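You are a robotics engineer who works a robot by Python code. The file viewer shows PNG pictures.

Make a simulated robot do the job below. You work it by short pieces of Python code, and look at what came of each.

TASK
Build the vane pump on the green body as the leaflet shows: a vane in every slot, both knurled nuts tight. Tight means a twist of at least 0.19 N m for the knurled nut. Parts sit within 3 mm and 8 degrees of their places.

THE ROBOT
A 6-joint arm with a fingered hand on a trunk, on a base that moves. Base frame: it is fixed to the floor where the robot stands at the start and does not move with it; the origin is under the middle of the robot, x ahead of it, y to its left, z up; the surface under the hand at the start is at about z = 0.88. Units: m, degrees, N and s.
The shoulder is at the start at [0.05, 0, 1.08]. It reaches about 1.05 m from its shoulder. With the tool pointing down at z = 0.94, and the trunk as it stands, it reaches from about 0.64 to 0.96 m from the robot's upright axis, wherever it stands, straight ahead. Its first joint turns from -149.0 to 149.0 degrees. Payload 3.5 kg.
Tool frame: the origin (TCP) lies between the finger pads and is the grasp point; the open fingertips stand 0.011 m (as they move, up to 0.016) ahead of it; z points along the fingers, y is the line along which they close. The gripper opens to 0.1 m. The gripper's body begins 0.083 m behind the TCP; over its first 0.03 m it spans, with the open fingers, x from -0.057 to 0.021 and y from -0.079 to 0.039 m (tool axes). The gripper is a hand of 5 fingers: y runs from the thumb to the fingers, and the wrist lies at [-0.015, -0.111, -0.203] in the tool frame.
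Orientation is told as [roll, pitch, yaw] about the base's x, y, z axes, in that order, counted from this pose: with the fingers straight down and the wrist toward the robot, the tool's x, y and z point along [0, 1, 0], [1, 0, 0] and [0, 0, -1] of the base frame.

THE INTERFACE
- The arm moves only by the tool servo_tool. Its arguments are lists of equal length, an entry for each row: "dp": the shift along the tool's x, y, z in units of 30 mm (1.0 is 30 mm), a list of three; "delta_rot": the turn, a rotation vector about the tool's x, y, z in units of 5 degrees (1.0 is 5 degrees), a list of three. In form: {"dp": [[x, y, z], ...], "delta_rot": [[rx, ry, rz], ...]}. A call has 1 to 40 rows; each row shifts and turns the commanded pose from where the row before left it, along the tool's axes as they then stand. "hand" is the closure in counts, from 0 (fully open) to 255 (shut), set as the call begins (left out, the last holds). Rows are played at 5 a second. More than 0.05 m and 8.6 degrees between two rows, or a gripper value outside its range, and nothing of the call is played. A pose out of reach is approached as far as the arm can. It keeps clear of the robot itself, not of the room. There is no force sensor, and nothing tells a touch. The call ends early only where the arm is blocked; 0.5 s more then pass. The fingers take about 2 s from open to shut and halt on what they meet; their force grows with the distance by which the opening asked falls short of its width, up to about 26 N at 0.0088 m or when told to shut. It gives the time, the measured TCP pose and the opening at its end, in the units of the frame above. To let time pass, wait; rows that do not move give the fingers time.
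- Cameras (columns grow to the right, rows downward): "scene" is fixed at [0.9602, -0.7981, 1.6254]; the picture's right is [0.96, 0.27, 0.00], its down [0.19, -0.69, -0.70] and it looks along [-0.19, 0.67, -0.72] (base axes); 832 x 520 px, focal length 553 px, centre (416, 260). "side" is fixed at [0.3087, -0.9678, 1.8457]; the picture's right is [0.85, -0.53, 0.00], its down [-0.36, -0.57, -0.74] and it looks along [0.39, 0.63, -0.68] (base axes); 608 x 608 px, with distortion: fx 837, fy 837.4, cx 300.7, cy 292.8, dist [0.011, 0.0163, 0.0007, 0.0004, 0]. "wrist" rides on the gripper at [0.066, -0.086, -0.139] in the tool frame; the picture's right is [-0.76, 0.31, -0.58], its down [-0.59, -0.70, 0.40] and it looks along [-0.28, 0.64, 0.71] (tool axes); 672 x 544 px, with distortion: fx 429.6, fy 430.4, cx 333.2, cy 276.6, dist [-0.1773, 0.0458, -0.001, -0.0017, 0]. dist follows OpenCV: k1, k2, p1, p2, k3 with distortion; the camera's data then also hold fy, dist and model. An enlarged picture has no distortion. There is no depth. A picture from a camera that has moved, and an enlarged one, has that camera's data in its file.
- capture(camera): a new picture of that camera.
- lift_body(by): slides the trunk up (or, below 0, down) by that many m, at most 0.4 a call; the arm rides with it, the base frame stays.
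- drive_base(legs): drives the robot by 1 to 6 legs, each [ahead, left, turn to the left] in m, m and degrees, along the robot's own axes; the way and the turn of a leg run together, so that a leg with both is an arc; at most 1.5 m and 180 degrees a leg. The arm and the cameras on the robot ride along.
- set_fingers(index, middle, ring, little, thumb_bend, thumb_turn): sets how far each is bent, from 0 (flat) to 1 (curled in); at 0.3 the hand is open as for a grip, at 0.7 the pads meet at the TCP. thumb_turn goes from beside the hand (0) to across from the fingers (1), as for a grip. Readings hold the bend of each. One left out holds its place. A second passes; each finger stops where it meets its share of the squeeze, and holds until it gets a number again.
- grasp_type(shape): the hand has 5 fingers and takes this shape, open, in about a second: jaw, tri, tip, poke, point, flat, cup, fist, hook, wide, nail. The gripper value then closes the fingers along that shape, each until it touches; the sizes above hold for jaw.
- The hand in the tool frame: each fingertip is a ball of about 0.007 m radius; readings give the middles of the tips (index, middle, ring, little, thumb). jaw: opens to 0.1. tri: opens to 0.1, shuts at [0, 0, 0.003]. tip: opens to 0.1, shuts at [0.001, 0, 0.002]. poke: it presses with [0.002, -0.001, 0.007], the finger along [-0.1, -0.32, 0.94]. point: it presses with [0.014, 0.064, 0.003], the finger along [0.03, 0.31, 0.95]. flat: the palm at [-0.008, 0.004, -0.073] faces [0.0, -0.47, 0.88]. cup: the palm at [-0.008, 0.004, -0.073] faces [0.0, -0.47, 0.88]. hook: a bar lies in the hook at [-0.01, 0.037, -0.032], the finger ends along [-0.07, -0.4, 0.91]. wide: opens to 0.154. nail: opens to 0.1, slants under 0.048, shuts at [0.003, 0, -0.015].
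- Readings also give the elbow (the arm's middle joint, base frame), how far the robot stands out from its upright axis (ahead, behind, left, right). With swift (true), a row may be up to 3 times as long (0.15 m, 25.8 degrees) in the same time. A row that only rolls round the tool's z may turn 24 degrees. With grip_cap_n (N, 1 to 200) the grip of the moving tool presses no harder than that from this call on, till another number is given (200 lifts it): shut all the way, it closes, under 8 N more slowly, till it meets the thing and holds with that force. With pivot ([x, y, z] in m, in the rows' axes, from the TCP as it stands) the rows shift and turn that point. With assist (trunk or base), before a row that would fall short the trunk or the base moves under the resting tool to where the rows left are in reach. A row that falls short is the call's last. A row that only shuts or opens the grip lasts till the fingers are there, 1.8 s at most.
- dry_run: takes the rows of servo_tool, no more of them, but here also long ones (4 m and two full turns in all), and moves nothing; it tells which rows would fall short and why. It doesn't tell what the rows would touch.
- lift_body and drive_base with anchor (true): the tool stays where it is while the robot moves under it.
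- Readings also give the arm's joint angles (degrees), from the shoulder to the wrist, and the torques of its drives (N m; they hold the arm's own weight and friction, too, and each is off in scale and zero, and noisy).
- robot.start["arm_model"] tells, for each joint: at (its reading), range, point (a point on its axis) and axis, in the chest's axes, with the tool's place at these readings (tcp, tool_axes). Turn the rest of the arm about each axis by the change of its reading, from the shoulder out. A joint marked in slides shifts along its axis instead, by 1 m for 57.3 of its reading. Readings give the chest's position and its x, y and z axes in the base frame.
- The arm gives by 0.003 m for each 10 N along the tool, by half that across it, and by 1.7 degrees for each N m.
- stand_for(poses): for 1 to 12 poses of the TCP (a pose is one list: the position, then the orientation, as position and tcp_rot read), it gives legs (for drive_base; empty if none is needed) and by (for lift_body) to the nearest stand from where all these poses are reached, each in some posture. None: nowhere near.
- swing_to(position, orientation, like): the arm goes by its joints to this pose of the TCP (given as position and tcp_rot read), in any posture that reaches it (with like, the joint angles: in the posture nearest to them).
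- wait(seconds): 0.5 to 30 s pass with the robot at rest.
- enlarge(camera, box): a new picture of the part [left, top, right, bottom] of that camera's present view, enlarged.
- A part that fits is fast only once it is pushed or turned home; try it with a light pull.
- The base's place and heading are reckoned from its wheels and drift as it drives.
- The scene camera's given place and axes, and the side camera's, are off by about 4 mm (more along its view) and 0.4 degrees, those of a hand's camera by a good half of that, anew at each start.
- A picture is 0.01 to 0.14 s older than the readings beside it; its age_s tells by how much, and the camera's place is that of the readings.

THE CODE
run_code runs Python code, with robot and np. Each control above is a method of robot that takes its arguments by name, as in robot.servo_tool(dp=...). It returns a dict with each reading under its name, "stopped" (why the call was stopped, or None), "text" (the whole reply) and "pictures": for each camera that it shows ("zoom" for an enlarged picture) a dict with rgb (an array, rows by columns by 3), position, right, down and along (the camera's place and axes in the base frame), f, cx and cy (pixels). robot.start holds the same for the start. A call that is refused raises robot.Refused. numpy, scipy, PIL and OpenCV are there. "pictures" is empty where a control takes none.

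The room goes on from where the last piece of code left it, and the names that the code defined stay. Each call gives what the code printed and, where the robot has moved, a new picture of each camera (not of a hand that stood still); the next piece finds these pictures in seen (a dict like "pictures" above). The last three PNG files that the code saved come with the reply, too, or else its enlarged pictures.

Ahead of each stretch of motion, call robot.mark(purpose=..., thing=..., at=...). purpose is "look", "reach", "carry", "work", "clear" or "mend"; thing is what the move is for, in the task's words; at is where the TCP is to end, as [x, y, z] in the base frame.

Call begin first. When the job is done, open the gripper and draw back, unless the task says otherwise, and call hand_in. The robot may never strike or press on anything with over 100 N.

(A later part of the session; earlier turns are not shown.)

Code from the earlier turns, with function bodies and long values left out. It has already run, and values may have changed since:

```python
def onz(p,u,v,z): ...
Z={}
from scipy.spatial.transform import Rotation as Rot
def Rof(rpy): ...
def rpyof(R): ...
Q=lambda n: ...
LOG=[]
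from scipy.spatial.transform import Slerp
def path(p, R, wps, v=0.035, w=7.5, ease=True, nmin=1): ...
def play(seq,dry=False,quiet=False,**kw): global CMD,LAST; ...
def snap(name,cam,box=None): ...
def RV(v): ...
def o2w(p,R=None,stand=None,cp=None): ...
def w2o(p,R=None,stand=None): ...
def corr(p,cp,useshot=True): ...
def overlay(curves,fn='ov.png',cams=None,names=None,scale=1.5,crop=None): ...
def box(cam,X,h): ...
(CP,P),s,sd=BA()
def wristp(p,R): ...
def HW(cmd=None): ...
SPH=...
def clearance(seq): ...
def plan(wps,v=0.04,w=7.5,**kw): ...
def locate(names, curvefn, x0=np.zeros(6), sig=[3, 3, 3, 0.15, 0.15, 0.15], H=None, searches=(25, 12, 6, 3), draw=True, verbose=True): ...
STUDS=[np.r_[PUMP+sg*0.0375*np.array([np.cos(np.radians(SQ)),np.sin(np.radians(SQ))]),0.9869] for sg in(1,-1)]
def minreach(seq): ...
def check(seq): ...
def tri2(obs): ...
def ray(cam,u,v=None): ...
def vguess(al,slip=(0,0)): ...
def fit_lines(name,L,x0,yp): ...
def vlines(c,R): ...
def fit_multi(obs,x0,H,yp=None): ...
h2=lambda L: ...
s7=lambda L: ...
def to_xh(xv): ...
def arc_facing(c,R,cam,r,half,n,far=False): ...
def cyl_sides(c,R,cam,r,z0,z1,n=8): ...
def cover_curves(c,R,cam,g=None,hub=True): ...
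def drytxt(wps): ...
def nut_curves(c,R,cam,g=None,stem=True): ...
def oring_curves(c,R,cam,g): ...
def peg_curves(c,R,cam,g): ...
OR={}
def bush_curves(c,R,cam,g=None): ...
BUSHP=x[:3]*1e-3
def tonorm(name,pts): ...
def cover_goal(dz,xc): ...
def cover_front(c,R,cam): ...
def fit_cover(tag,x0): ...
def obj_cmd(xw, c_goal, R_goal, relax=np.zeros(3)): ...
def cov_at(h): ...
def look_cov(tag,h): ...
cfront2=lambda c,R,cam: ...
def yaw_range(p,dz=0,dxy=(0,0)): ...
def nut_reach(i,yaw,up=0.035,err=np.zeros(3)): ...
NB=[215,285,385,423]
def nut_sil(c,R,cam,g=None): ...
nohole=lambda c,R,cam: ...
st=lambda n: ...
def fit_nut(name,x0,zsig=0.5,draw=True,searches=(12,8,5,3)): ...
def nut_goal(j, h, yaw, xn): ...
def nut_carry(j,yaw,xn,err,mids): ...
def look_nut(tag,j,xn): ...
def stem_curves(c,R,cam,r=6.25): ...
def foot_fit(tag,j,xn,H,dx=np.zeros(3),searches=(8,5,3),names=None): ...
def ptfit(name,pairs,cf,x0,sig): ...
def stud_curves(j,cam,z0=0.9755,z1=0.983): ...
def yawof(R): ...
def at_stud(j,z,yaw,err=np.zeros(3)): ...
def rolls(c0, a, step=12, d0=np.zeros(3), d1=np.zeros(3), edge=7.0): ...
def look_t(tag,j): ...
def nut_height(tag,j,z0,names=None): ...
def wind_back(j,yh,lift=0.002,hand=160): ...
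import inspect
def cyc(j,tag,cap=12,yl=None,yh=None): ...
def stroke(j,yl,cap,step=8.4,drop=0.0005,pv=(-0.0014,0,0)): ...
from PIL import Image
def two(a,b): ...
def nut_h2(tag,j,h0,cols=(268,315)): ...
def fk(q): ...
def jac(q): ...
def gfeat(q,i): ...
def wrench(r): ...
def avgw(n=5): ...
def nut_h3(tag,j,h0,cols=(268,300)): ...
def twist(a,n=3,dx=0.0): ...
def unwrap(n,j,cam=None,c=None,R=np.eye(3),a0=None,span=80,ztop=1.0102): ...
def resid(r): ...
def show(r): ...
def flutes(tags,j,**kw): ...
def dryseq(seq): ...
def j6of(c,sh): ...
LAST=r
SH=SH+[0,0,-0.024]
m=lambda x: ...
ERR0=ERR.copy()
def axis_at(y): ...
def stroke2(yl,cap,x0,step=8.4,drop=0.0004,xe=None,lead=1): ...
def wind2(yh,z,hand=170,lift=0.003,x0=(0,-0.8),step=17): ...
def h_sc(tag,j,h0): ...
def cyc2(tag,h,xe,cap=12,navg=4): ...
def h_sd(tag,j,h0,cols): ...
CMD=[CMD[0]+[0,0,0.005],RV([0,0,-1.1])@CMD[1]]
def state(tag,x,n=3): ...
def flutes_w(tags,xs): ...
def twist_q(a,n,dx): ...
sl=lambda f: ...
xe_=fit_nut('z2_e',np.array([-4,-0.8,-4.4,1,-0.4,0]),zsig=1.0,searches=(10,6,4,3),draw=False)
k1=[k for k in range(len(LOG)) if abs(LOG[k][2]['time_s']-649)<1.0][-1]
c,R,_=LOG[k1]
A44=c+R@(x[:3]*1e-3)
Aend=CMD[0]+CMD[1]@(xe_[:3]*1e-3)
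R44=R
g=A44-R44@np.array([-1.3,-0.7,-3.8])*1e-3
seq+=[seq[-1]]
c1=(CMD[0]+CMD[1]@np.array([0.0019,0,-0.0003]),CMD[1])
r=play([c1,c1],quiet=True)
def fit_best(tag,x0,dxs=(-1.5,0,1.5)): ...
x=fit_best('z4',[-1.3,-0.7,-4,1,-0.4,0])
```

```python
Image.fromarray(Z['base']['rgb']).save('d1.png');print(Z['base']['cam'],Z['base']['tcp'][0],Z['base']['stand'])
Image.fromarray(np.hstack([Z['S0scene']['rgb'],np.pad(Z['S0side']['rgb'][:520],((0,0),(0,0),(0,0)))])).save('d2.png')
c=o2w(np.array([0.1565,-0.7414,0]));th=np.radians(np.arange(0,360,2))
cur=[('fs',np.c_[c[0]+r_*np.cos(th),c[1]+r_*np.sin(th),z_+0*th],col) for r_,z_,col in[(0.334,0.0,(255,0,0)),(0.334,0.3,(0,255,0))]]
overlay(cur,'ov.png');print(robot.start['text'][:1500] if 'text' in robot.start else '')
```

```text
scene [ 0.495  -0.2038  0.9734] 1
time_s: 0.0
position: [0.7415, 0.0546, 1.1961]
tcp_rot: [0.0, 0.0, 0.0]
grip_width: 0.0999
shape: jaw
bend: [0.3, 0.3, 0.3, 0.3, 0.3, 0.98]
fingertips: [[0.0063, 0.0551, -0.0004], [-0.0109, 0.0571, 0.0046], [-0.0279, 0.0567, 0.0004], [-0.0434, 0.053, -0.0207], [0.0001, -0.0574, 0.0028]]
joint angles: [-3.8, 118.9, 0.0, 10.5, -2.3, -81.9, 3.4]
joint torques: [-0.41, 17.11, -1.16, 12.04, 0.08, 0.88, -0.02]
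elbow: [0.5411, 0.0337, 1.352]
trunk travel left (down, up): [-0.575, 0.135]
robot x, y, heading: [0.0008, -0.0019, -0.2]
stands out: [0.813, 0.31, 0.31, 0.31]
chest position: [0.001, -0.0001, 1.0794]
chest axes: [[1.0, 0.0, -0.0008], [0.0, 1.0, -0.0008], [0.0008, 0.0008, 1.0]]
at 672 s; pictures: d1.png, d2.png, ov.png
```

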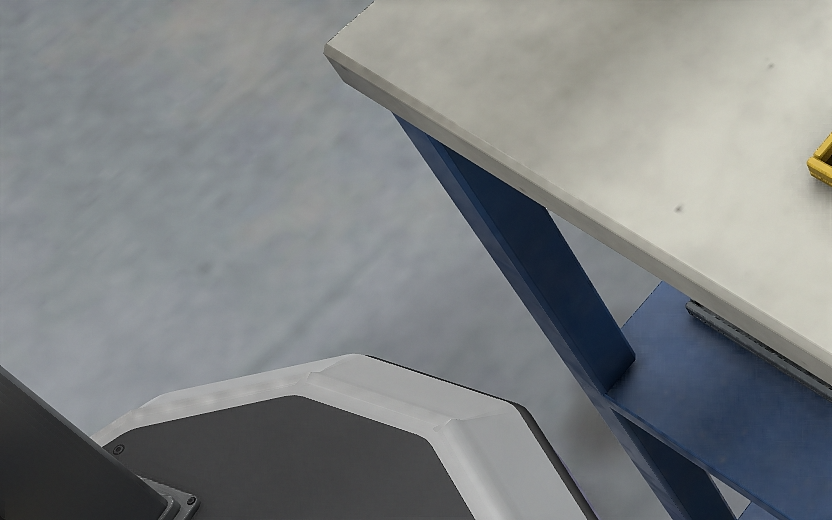

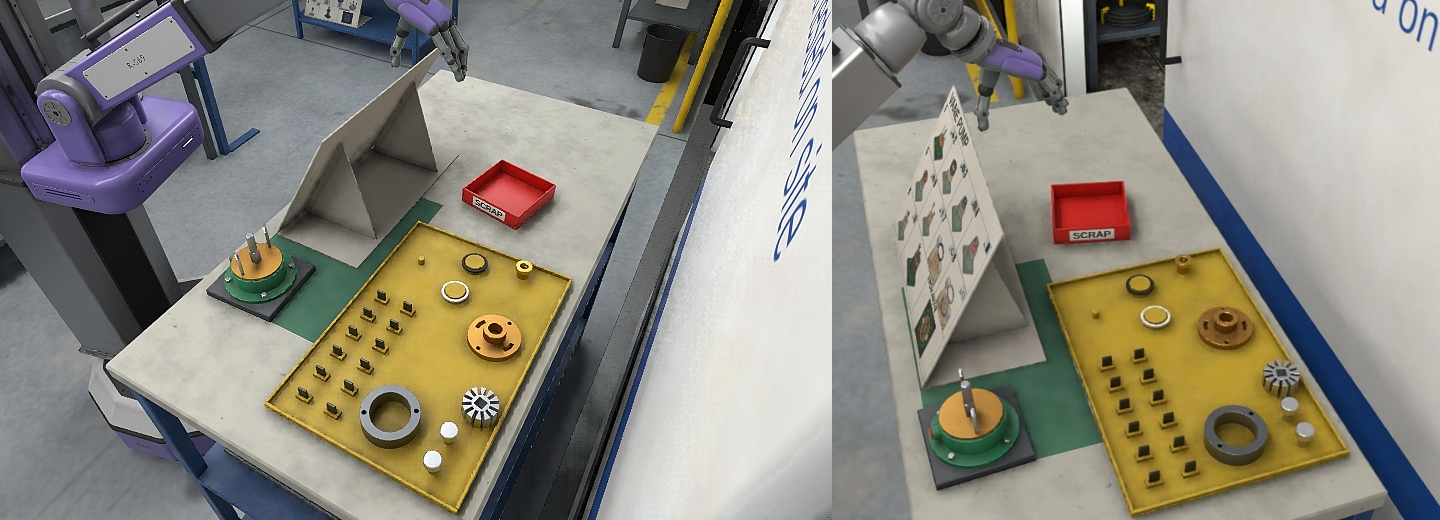

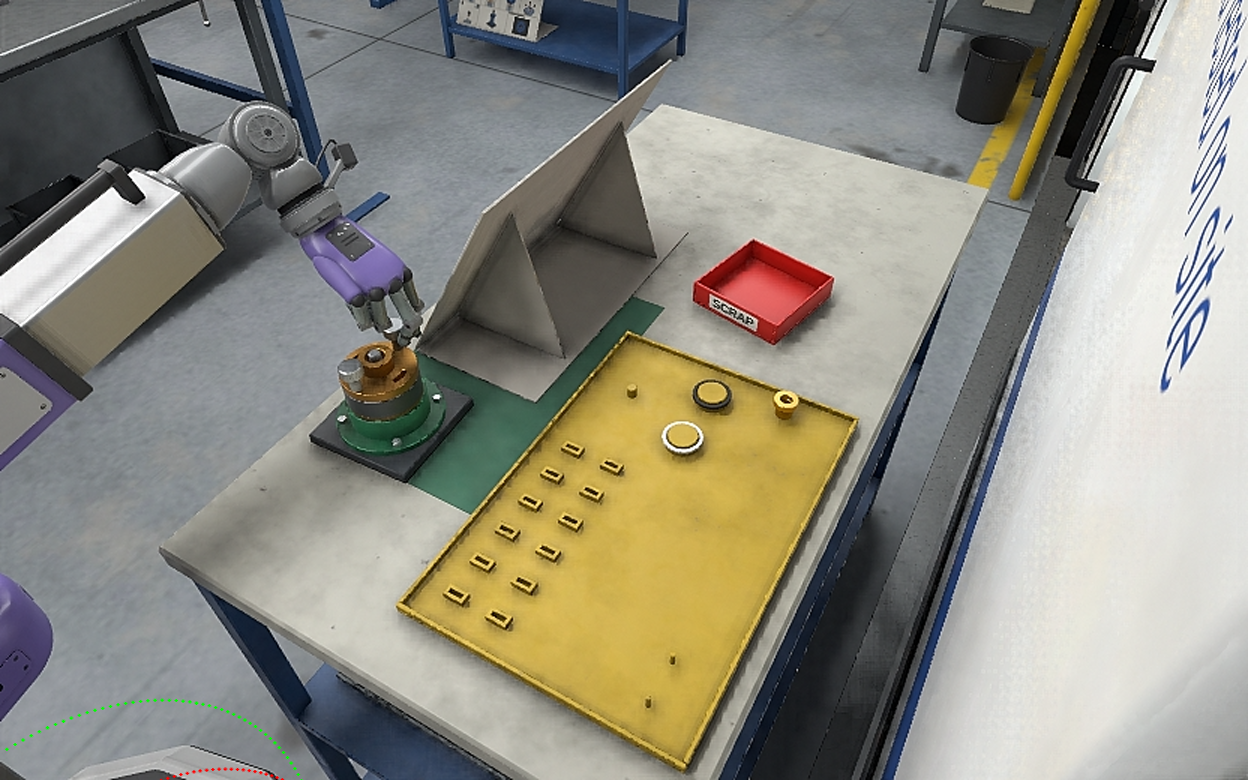

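```python
def intool(X,n):
    p,R=HW(Z[n]['cmd']);return R.T@(X-p-ERR0)*1e3
for nm,obs in[('little PIP closed',[('t8sc',(372,210)),('t8sd',(447,202))]),('little PIP open',[('u0sc',(477,187)),('u0sd',(505,122))]),('thumb IP',[('t8sc',(293,193)),('t8sd',(226,288))]),('little tip open',[('u0sc',(330,178)),('u0sd',(372,195))])]:
    X,e=tri2(obs);print(nm,np.round(intool(X,obs[0][0]),1),e)
q=Q('base')
for nm,uv,z in[('corner',(325,45),0.881),('leg top',(392,113),0.845),('leg top2',(548,208),0.845)]: print(nm,onz(q,*uv,z))
# leg's outer edge as a vertical line: two points on it
o,d1=ray(q,392,113);o,d2=ray(q,672,519);print(d1[:2]/np.linalg.norm(d1[:2]),d2[:2]/np.linalg.norm(d2[:2]),o)
for z in(0.28,0.32,0.36): print(z,[np.round(onz(q,*uv,z)[:2],3) for uv in[(160,395),(358,354),(517,403),(597,519)]])
Image.fromarray(np.hstack([Z['y1_esc']['rgb'],Z['y1_esd']['rgb'][:520]])).save('d1.png')
Image.fromarray(np.hstack([Z['lf2']['rgb']])).save('d2.png')
```

```text
little PIP closed [-51.7   5.2 -46.1] [np.float64(0.05), np.float64(0.05)]
little PIP open [-51.5   9.9 -46.2] [np.float64(0.27), np.float64(0.27)]
thumb IP [-10.7 -27.4 -19. ] [np.float64(0.24), np.float64(0.24)]
little tip open [-32.6 -22.8 -51.9] [np.float64(0.66), np.float64(0.66)]
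corner [ 0.3457 -0.4501  0.881 ]
leg top [ 0.378  -0.4602  0.845 ]
leg top2 [ 0.4887 -0.4865  0.845 ]
[-0.8652  0.5015] [-0.8658  0.5004] [ 0.9604 -0.7978  1.6256]
0.28 [array([-0.061, -0.491]), array([ 0.071, -0.419]), array([ 0.22 , -0.419]), array([ 0.33 , -0.481])]
0.32 [array([-0.031, -0.5  ]), array([ 0.097, -0.43 ]), array([ 0.242, -0.43 ]), array([ 0.349, -0.49 ])]
0.36 [array([-0.001, -0.509]), array([ 0.124, -0.441]), array([ 0.264, -0.441]), array([ 0.367, -0.5  ])]
at 672 s; pictures: d1.png, d2.png
```

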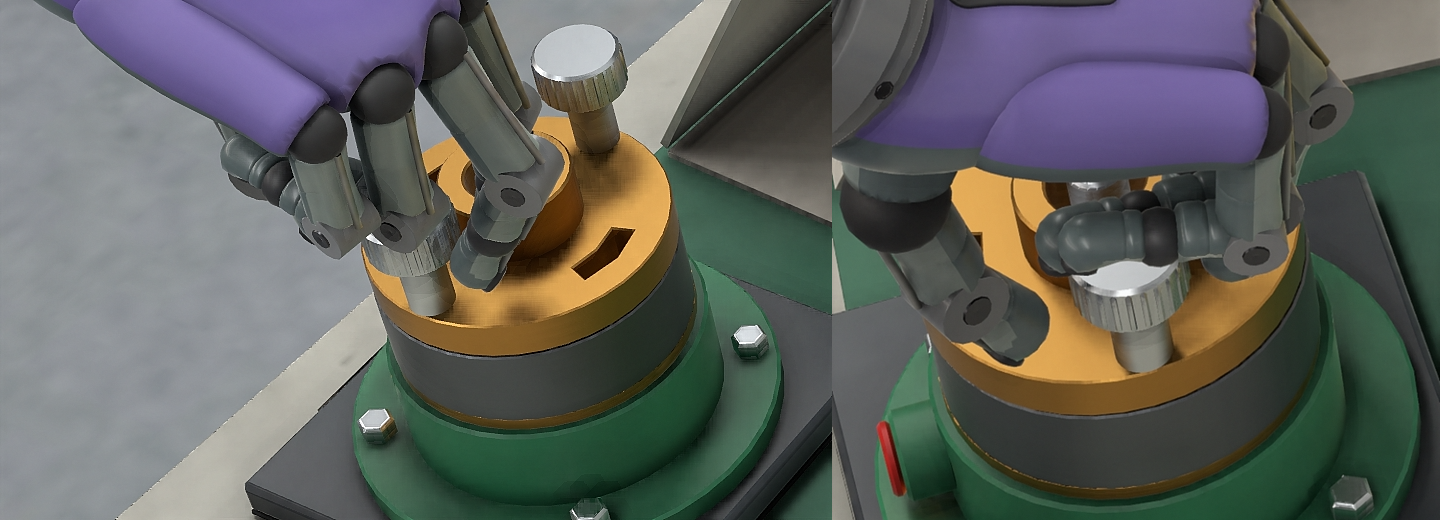

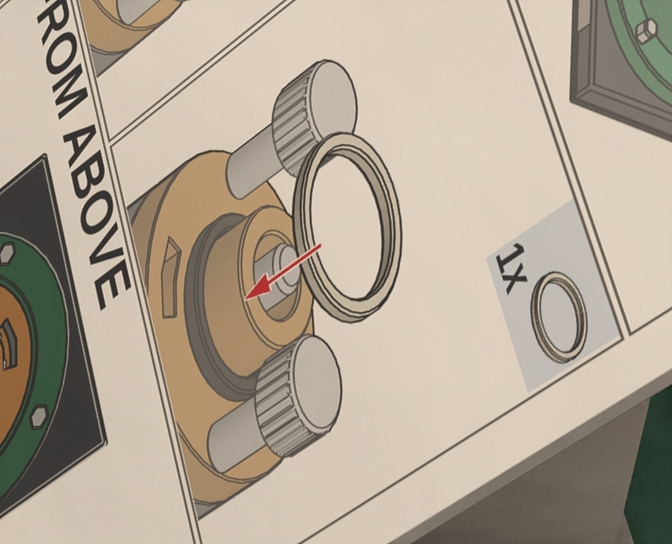

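```python
k=Z['base']['shot'];print(LOG[k-1][2]['robot x, y, heading'],LOG[k-1][2]['stands out'])
seen_=[]
for c,R,r in LOG:
    b=tuple(np.round(r['robot x, y, heading'],2)[:2])
    if not seen_ or np.hypot(b[0]-seen_[-1][0],b[1]-seen_[-1][1])>0.02: seen_.append(b);print(r['time_s'],r['robot x, y, heading'],r['stands out'])
cb=o2w(np.r_[LOG[k-1][2]['robot x, y, heading'][:2],0])
for z in(0.1,0.15,0.2,0.25,0.3): print(z,[(round(float(np.linalg.norm(onz(q,*uv,z)[:2]-cb[:2])),3),round(float(np.degrees(np.arctan2(*(onz(q,*uv,z)[:2]-cb[:2])[::-1]))))) for uv in[(160,395),(358,354),(517,403),(597,519)]])
snap('b2','scene',[40,340,328,520]);snap('b3','side',[30,430,208,608])
n='y1_esc';p,R=HW(Z[n]['cmd']);o,d=ray(Q(n),(390,231));ot=R.T@(o-p-ERR0);dt=R.T@d
for xx in(-0.034,-0.037): print('ring PIP',(ot+dt*(xx-ot[0])/dt[0])*1e3)
o,d=ray(Q(n),(320,238));dt=R.T@d;print('little',(ot+dt*(-0.0515-ot[0])/dt[0])*1e3)
```

```text
[0.0866, -0.6778, -1.0] [0.454, 0.348, 0.537, 0.31]
9.3 [0.0866, -0.6778, -1.0] [0.765, 0.348, 0.387, 0.31]
320.3 [0.1566, -0.7414, -0.8] [0.835, 0.334, 0.607, 0.31]
0.1 [(0.373, 140), (0.349, 113), (0.324, 84), (0.298, 58)]
0.15 [(0.337, 137), (0.324, 108), (0.314, 79), (0.301, 53)]
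0.2 [(0.301, 134), (0.302, 103), (0.307, 73), (0.307, 48)]
0.25 [(0.268, 130), (0.282, 97), (0.303, 67), (0.315, 43)]
0.3 [(0.236, 124), (0.266, 91), (0.302, 62), (0.325, 39)]
ring PIP [-34.      15.312  -30.2567]
ring PIP [-37.      17.5713 -33.5703]
little [-51.5     7.649 -43.017]
at 672 s; pictures: 1257_zoom.png, 1258_zoom.png
```

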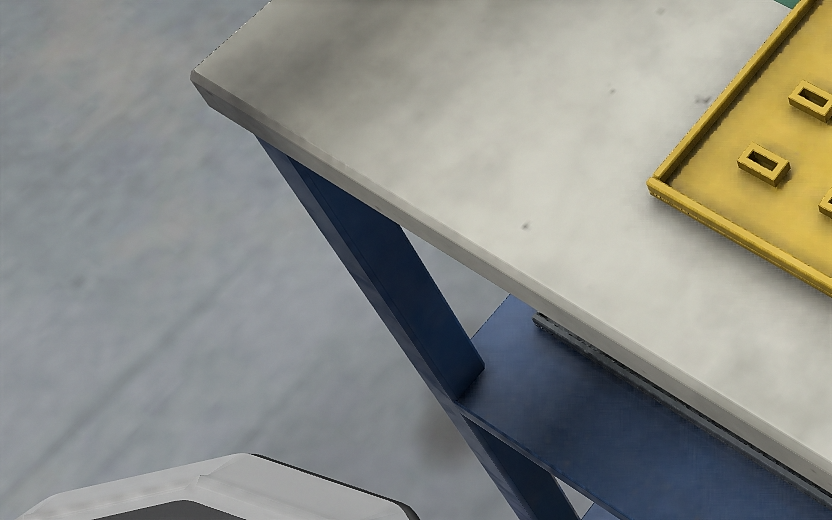

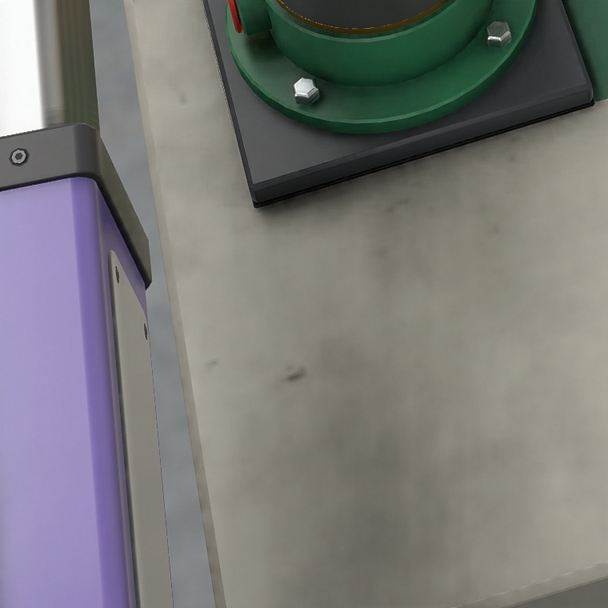

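```python
print(SPH)
BLK=OR['blk'][:3]*1e-3;WHT=OR['wht'][:3]*1e-3
p0,R0_=HW();R36=Rof([0,0,36]);sl=lambda f:Slerp([0,1],Rot.from_matrix([R0_,R36]))([f]).as_matrix()[0]
hov=BLK+[-0.024,-0.024,0.055]
wps=[(p0+[0,0,0.022],R0_),(p0+[0.012,-0.014,0.038],R0_),(np.array([0.61,-0.265,1.045]),sl(.15)),(np.array([0.75,-0.215,1.005]),sl(.7)),(hov,R36)]
seq=plan(wps,v=0.04);seq=path(CMD[0],CMD[1],[(CMD[0]+[0,0,0.018],CMD[1])],v=0.01,ease=False)+[s_ for s_ in seq if s_[0][2]>CMD[0][2]+0.021 or np.linalg.norm(s_[0]-CMD[0])>0.05]
check(seq);print(len(seq),clearance(seq),minreach(seq),np.linalg.norm(wristp(*seq[-1])-SH));print(np.round([s_[0] for s_ in seq],3))
```

```text
[([0.066, -0.086, -0.139], 0.035), ([-0.015, -0.111, -0.203], 0.06), ([-0.015, -0.07, -0.15], 0.05), ([-0.015, -0.01, -0.1], 0.045), ([-0.015, 0.025, -0.07], 0.04), ([0, 0.035, -0.02], 0.025), ([0, -0.04, -0.04], 0.025), ([0, 0, 0], 0.015)]
15 (np.float64(0.019718232274735473), (8, 0)) 0.5971915820124287 0.7999575820082262
[[ 0.513 -0.169  1.013]
 [ 0.513 -0.169  1.022]
 [ 0.531 -0.19   1.042]
 [ 0.556 -0.219  1.044]
 [ 0.583 -0.245  1.044]
 [ 0.618 -0.255  1.044]
 [ 0.653 -0.248  1.038]
 [ 0.687 -0.236  1.028]
 [ 0.72  -0.222  1.016]
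 [ 0.751 -0.205  1.004]
 [ 0.78  -0.183  0.991]
 [ 0.805 -0.158  0.979]
 [ 0.827 -0.129  0.966]
 [ 0.84  -0.108  0.957]
 [ 0.845 -0.099  0.953]]
at 672 s; pictures: scene, wrist, side
```

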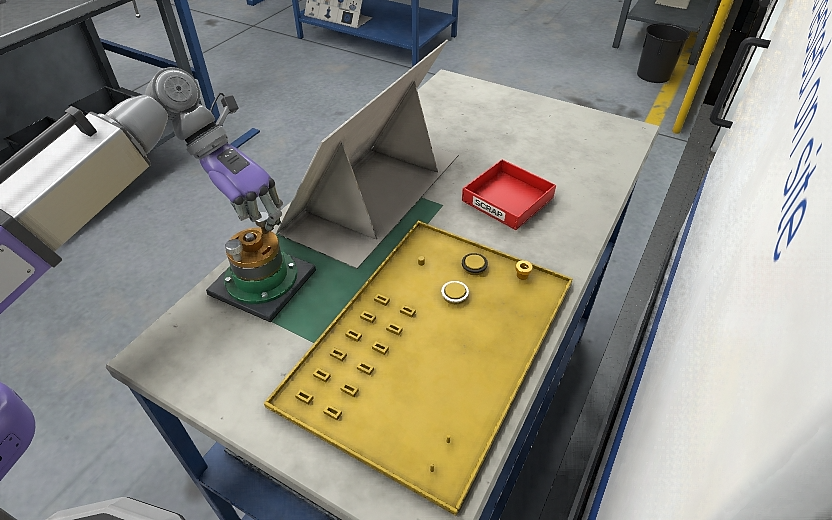

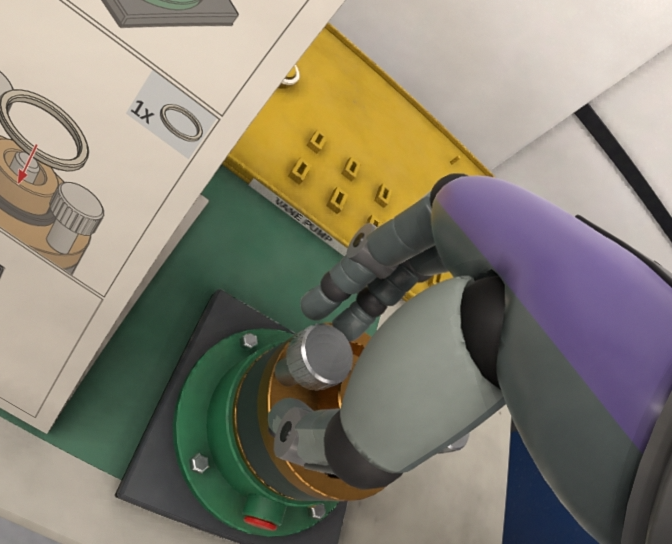

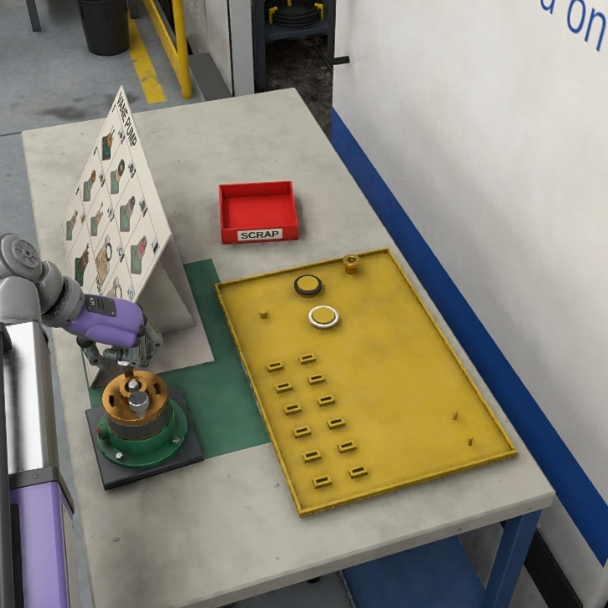

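```python
wps=[(p0+[0,0,0.022],R0_),(p0+[0.012,-0.016,0.038],R0_),(np.array([0.615,-0.29,1.045]),sl(.15)),(np.array([0.765,-0.235,1.005]),sl(.7)),(hov,R36)]
seq=plan(wps,v=0.04);seq=path(CMD[0],CMD[1],[(CMD[0]+[0,0,0.018],CMD[1])],v=0.01,ease=False)+[s_ for s_ in seq if s_[0][2]>CMD[0][2]+0.021 or np.linalg.norm(s_[0]-CMD[0])>0.05]
check(seq);print(len(seq),clearance(seq));assert clearance(seq)[0]>0.03
robot.mark(purpose='reach',thing='black O-ring',at=[float(v) for v in BLK])
r=play(seq,hand=100);print(r['fingertips'],r['stands out'])
snap('k0','wrist');look_t('nf0',0);look_t('nf1',1)
Image.fromarray(np.hstack([Z['nf1sc']['rgb'],Z['nf1sd']['rgb'][:520]])).save('d1.png')
```

```text
16 (np.float64(0.04235392638168353), (9, 0))
t 676.4 pos [ 0.8432 -0.0978  0.9516] rot [0.2, 0.2, 35.7] err mm [-2.   0.9 -1.5] deg [-0.1   0.17 -0.02] w 0.0598 stop None
[[0.0092, 0.0369, 0.0038], [-0.009, 0.0378, 0.0033], [-0.0225, -0.0167, -0.0407], [-0.033, -0.0158, -0.0489], [0.0001, -0.0384, 0.0031]] [0.737, 0.334, 0.7, 0.31]
at 676 s; pictures: scene, wrist, side, d1.png
```

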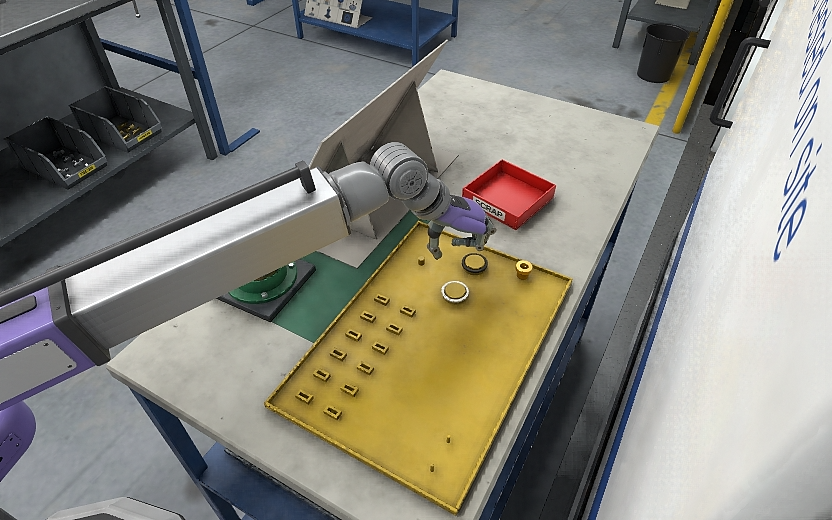

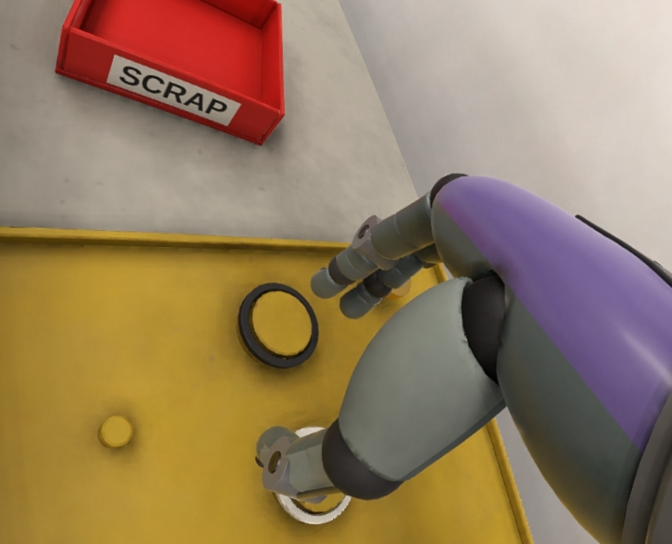

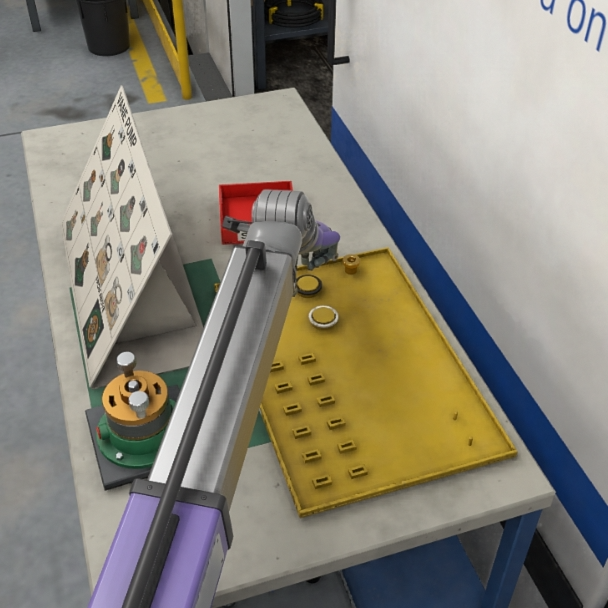

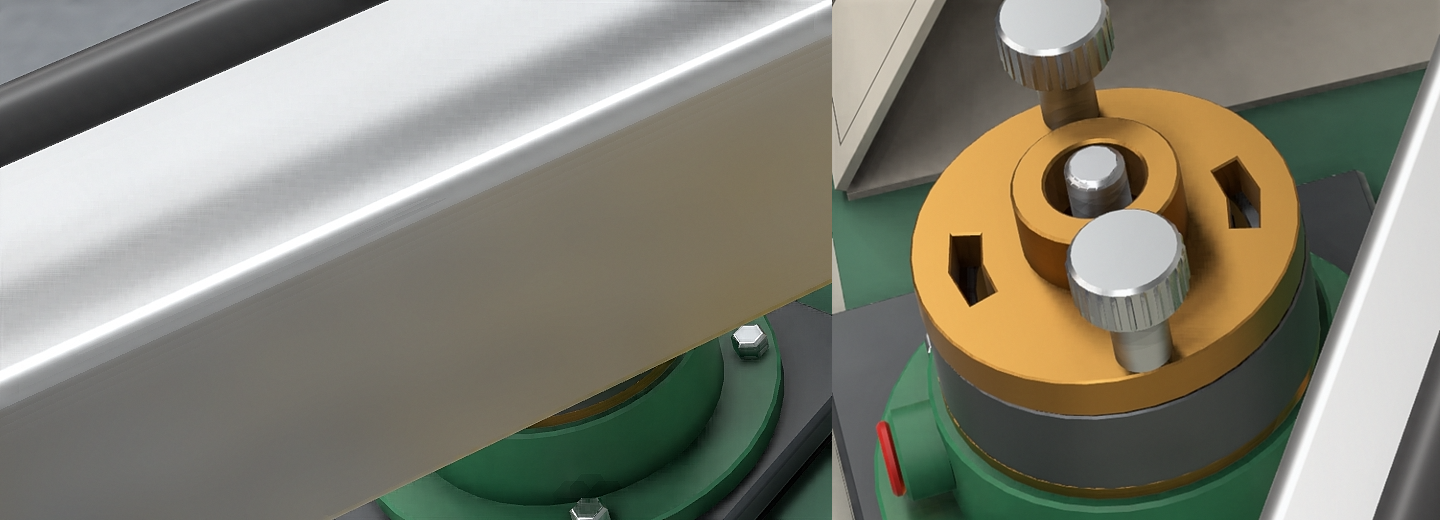

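```python
q0=corr(Z['S0scene'],CP)
for z in(0.93,0.87,0.80): print(z,[np.round(onz(q0,*uv,z)[:2],3) for uv in[(197,108),(120,172),(22,170),(203,135),(125,212),(35,197)]])
snap('k1','wrist',[180,230,400,408])
def blk_cv(n,cam): return oring_curves(BLK,np.eye(3),cam,OR['blk'][3:6])
xe,Hk=locate(['k1'],blk_cv,searches=(20,10,5,3));print(xe)
```

```text
0.93 [array([0.118, 0.22 ]), array([ 0.102, -0.054]), array([-0.103, -0.104]), array([0.195, 0.118]), array([ 0.193, -0.163]), array([-0.01 , -0.171])]
0.87 [array([0.045, 0.307]), array([0.028, 0.01 ]), array([-0.195, -0.044]), array([0.129, 0.197]), array([ 0.127, -0.108]), array([-0.093, -0.117])]
0.8 [array([-0.04,  0.41]), array([-0.059,  0.085]), array([-0.302,  0.026]), array([0.052, 0.289]), array([ 0.05 , -0.044]), array([-0.191, -0.054])]
fit [ 5.08  0.2  -7.82 -0.01  0.06 -0.01] n 62 of 130 medabs 1.32 sd [0.24 0.15 0.44 0.14 0.14 0.15]
[ 5.0757  0.2028 -7.8186 -0.0062  0.0585 -0.0056]
at 676 s; pictures: ov.png
```

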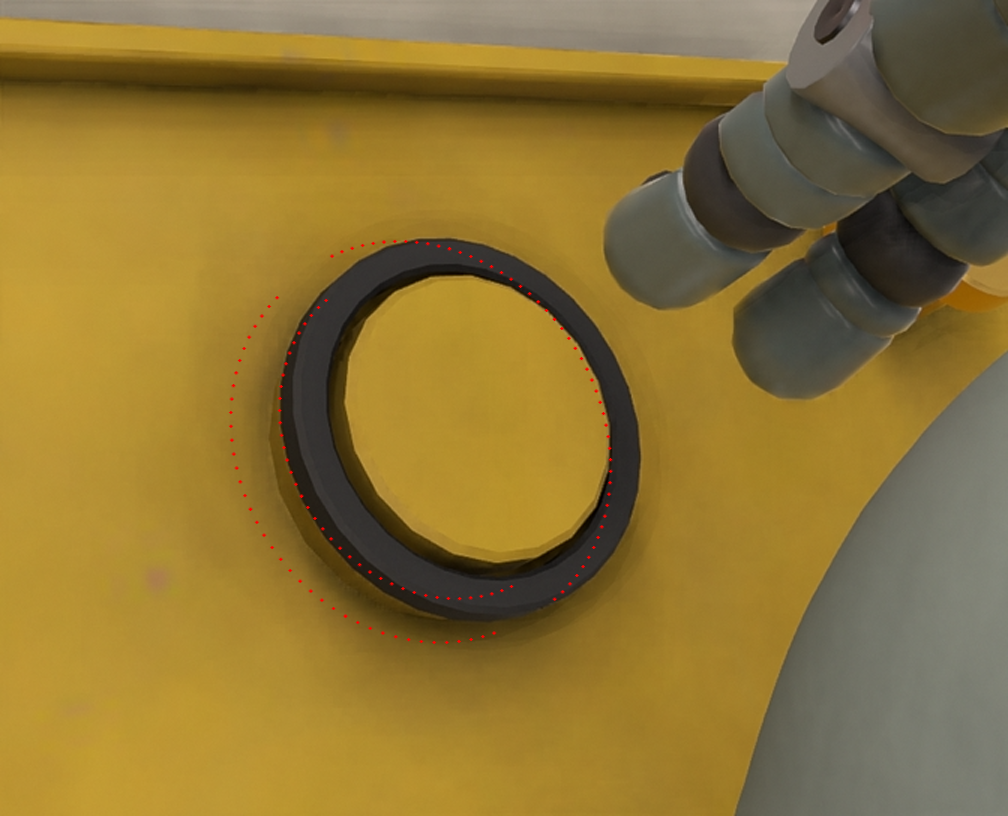

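```python
before=dict(LAST)
r=robot.drive_base(legs=[[0.0383,0.006,40]],anchor=True);LAST=r;print(r['text'])
```

```text
time_s: 679.5
position: [0.8458, -0.0983, 0.9518]
tcp_rot: [0.3, 0.1, 35.7]
grip_width: 0.0598
shape: tri
bend: [0.46, 0.46, 0.94, 0.96, 0.46, 1.0]
fingertips: [[0.0092, 0.0369, 0.0038], [-0.009, 0.0378, 0.0033], [-0.0225, -0.0167, -0.0407], [-0.033, -0.0158, -0.0489], [0.0001, -0.0384, 0.0031]]
joint angles: [-41.1, 96.7, 0.0, 17.7, -6.4, -60.3, 11.3]
joint torques: [-0.27, 22.15, -1.79, 2.19, -0.02, 0.89, -0.04]
elbow: [0.6946, -0.2508, 1.144]
trunk travel left (down, up): [-0.559, 0.151]
robot x, y, heading: [0.1636, -0.7381, 4.0]
stands out: [0.794, 0.339, 0.63, 0.31]
chest position: [0.1647, -0.7413, 1.0644]
chest axes: [[0.9971, 0.076, -0.0008], [-0.0761, 0.9971, -0.0019], [0.0007, 0.002, 1.0]]
stopped in leg 1: the robot was blocked (the scanner: something stands in the base's way); the commanded pose is now the measured one
at 679 s; pictures: scene, wrist, side
```

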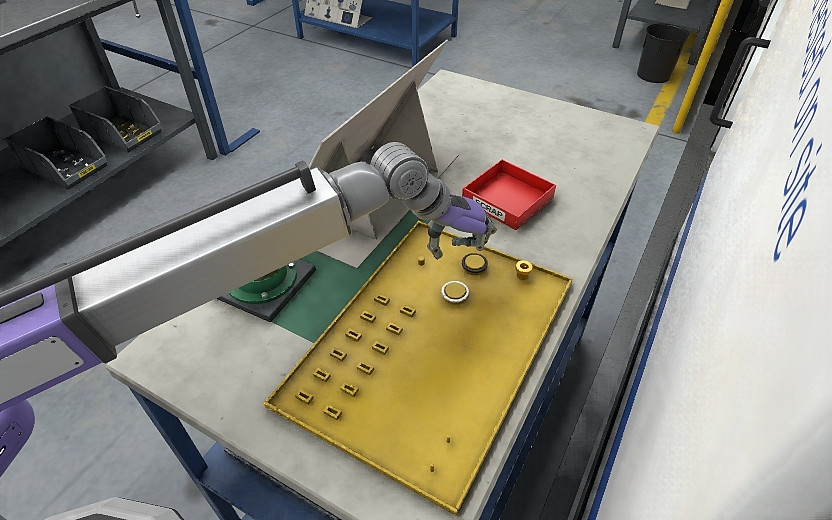

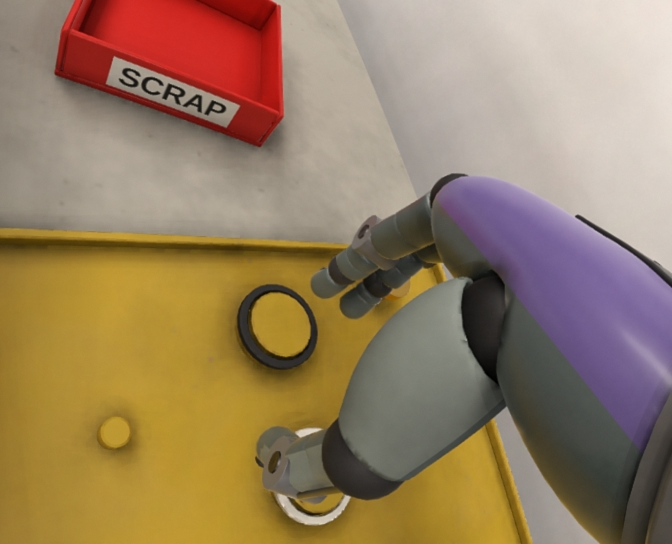

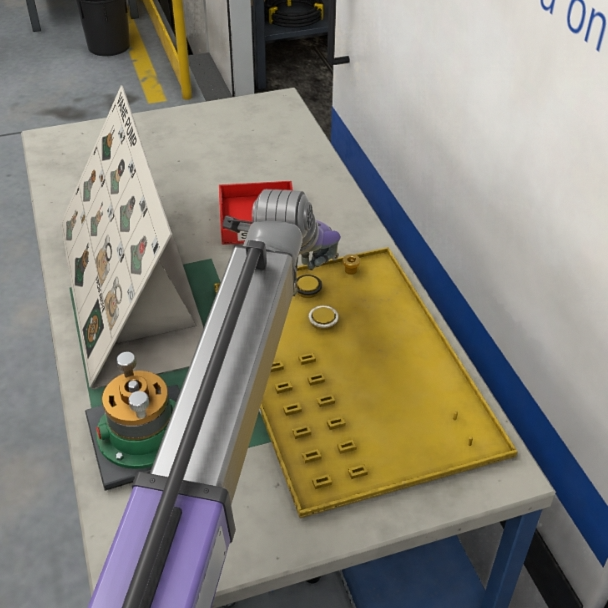

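```python
pm=np.array(r['position']);Rm=Rof(r['tcp_rot']);CMDold=CMD;print(CMD[0],yawof(CMD[1]))
def poselist(p,R):
    p,R=w2o(p,R);return [float(v) for v in np.r_[p,rpyof(R)]]
for nm,ps in[('blk',[poselist(BLK,Rof([0,0,36]))]),('bush',[poselist(BUSHP,Rof([0,0,34]))]),('bush+pump',[poselist(BUSHP,Rof([0,0,34])),poselist(np.array([0.506,-0.2206,0.99]),Rof([0,0,0]))]),('bush yaw 60',[poselist(BUSHP,Rof([0,0,60]))]),('bush yaw 0',[poselist(BUSHP,Rof([0,0,0]))])]:
    try: o=robot.stand_for(poses=ps);print(nm,{k:v for k,v in o.items() if k not in('pictures',)})
    except Exception as e: print(nm,'ERR',e)
```

```text
[ 0.8452 -0.0987  0.9531] 36.0
blk {'stopped': None, 'text': 'legs: [[0.0, 0.675, 0.0]]\nby: 0.0', 'legs': [[0.0, 0.675, 0.0]], 'by': 0.0}
bush {'stopped': None, 'text': 'legs: [[0.0, 0.675, 0.0]]\nby: 0.0', 'legs': [[0.0, 0.675, 0.0]], 'by': 0.0}
bush+pump {'stopped': None, 'text': 'legs: [[0.075, 0.9, 0.0]]\nby: -0.1', 'legs': [[0.075, 0.9, 0.0]], 'by': -0.1}
bush yaw 60 {'stopped': None, 'text': 'legs: None\nby: None', 'legs': None, 'by': None}
bush yaw 0 {'stopped': None, 'text': 'legs: [[0.0, 0.675, 0.0]]\nby: 0.0', 'legs': [[0.0, 0.675, 0.0]], 'by': 0.0}
at 679 s; pictures: scene, wrist, side
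```

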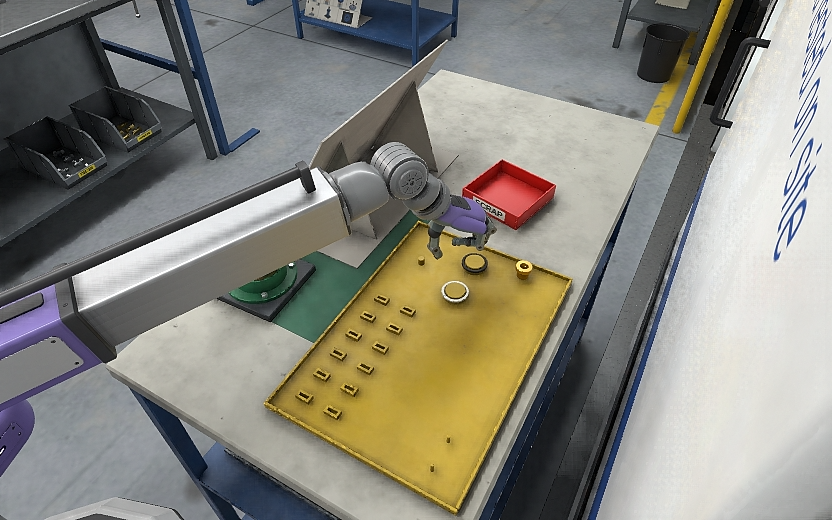

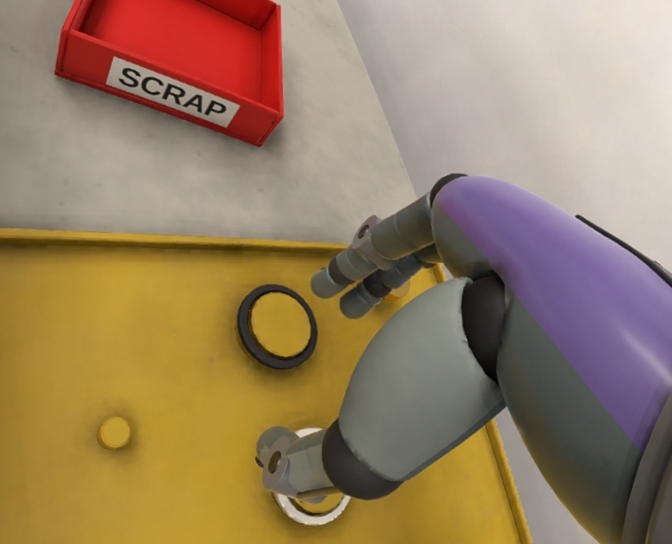

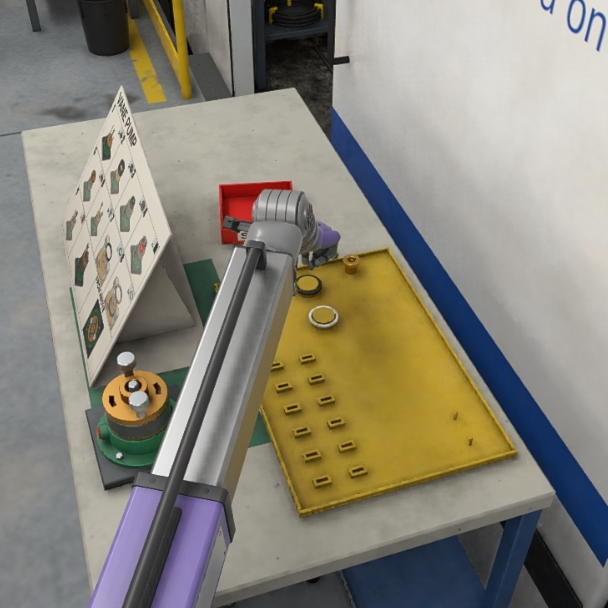

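```python
import time
bx,by,bh=r['robot x, y, heading'];Rh=RV([0,0,bh])
def probe(a,l,slack=0.035):
    c=np.array([bx,by,0])+Rh@[a,l,0];sh=c+Rh@[0.05,0,0];ps=[]
    for az in(0,120,-120):
        w=bh+az;d=np.array([np.cos(np.radians(w)),np.sin(np.radians(w)),0]);R=Rof([0,0,w]);wr=sh+d*(0.813-slack)+[0,0,1.064+0.1];p=wr-R@[-0.015,-0.111,-0.203]
        ps.append([float(v) for v in np.r_[p,0,0,(w+180)%360-180]])
    o=robot.stand_for(poses=ps);return o['legs'],o['by']
t0=time.time()
for a,l in[(0,0),(-0.075,0),(0.075,0),(0,-0.075),(0.075,-0.075),(-0.075,-0.075),(0,0.075)]: print(a,l,probe(a,l),round(time.time()-t0,1))
```

```text
0 0 (None, None) 0.3
-0.075 0 (None, None) 0.6
0.075 0 (None, None) 0.9
0 -0.075 (None, None) 1.2
0.075 -0.075 (None, None) 1.6
-0.075 -0.075 (None, None) 1.9
0 0.075 (None, None) 2.2
at 679 s; pictures: scene, wrist, side
```

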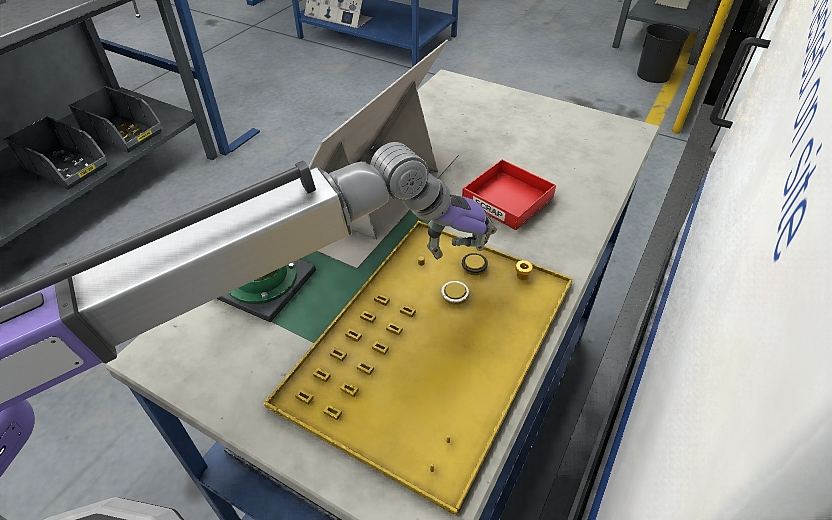

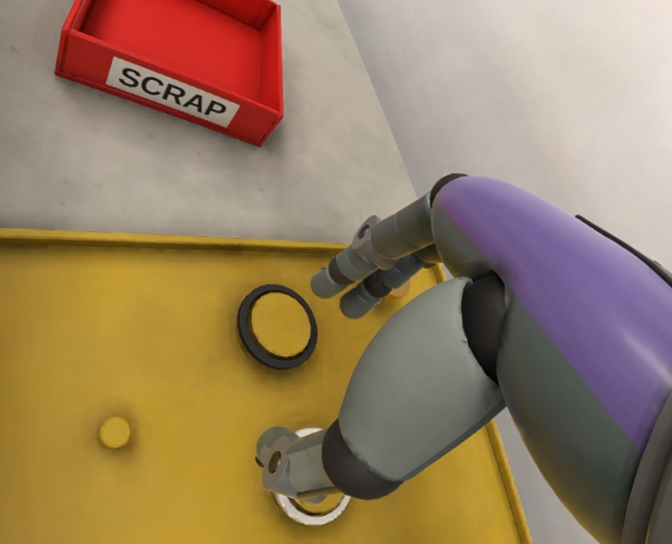

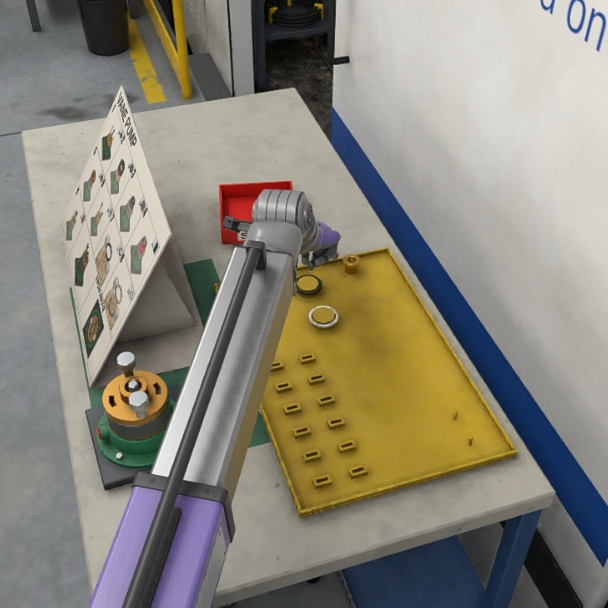

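```python
def probe(a,l,spec):
    c=np.array([bx,by,0])+Rh@[a,l,0];sh=c+Rh@[0.05,0,0];ps=[]
    for az,rad in spec:
        w=bh+az;d=np.array([np.cos(np.radians(w)),np.sin(np.radians(w)),0]);R=Rof([0,0,w]);wr=sh+d*rad+[0,0,1.064+0.1];p=wr-R@[-0.015,-0.111,-0.203]
        ps.append([float(v) for v in np.r_[p,0,0,(w+180)%360-180]])
    o=robot.stand_for(poses=ps);return o['legs'],o['by']
for spec in([(0,0.78)],[(0,0.75)],[(0,0.7)],[(60,0.75)],[(-60,0.75)],[(90,0.75)],[(-90,0.75)],[(120,0.75)],[(0,0.52)],[(0,0.56)]): print(spec,probe(0,0,spec))
```

```text
[(0, 0.78)] (None, None)
[(0, 0.75)] ([], 0.1)
[(0, 0.7)] ([], 0.1)
[(60, 0.75)] ([[-0.15, 0.3, 0.0]], 0.0)
[(-60, 0.75)] ([[-0.075, -0.15, 0.0]], 0.1)
[(90, 0.75)] ([[-0.075, 0.15, 0.0]], 0.0)
[(-90, 0.75)] ([[-0.075, -0.15, 0.0]], 0.0)
[(120, 0.75)] ([[-0.075, 0.075, 0.0]], 0.0)
[(0, 0.52)] ([], 0.0)
[(0, 0.56)] ([], 0.0)
at 679 s; pictures: scene, wrist, side
```

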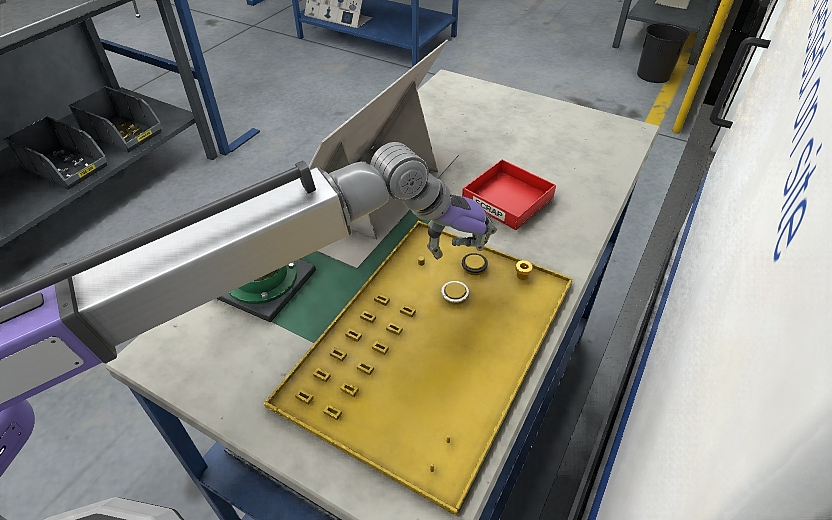

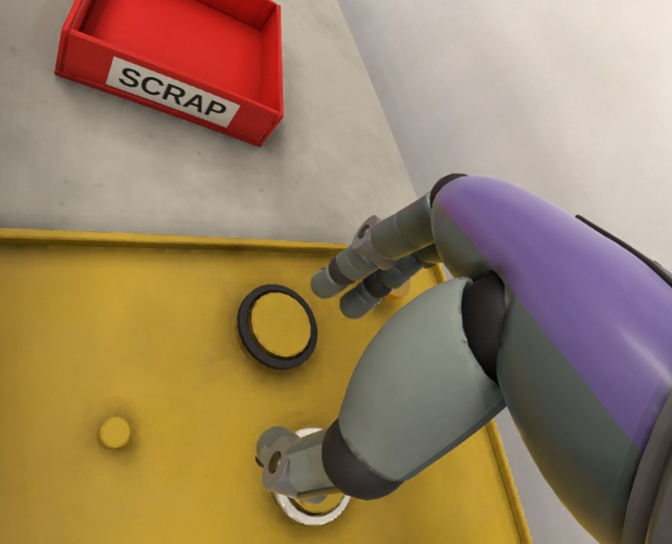

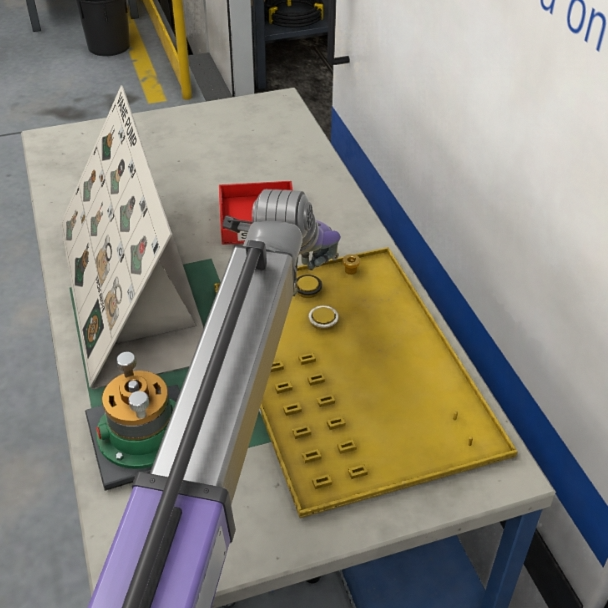

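```python
s_=0.030;a_=np.radians(84-bh)
r=robot.drive_base(legs=[[float(s_*np.cos(a_)),float(s_*np.sin(a_)),0],[0,0,36]],anchor=True);LAST=r;print(r['text'])
```

```text
time_s: 686.0
position: [0.8505, -0.107, 0.9524]
tcp_rot: [0.5, 0.2, 34.9]
grip_width: 0.0598
shape: tri
bend: [0.46, 0.46, 0.94, 0.96, 0.46, 1.0]
fingertips: [[0.0092, 0.0369, 0.0038], [-0.009, 0.0378, 0.0033], [-0.0225, -0.0167, -0.0407], [-0.033, -0.0158, -0.0489], [0.0001, -0.0384, 0.0031]]
joint angles: [-1.4, 97.0, 0.0, 15.8, -4.0, -60.3, 7.3]
joint torques: [0.31, 20.48, -1.33, 2.74, -0.05, 0.78, 0.08]
elbow: [0.6939, -0.2505, 1.1425]
trunk travel left (down, up): [-0.559, 0.151]
robot x, y, heading: [0.1675, -0.7088, 39.8]
stands out: [0.979, 0.343, 0.31, 0.31]
chest position: [0.167, -0.711, 1.0641]
chest axes: [[0.7679, 0.6406, -0.0012], [-0.6406, 0.7679, -0.0007], [0.0005, 0.0013, 1.0]]
at 686 s; pictures: scene, wrist, side
```

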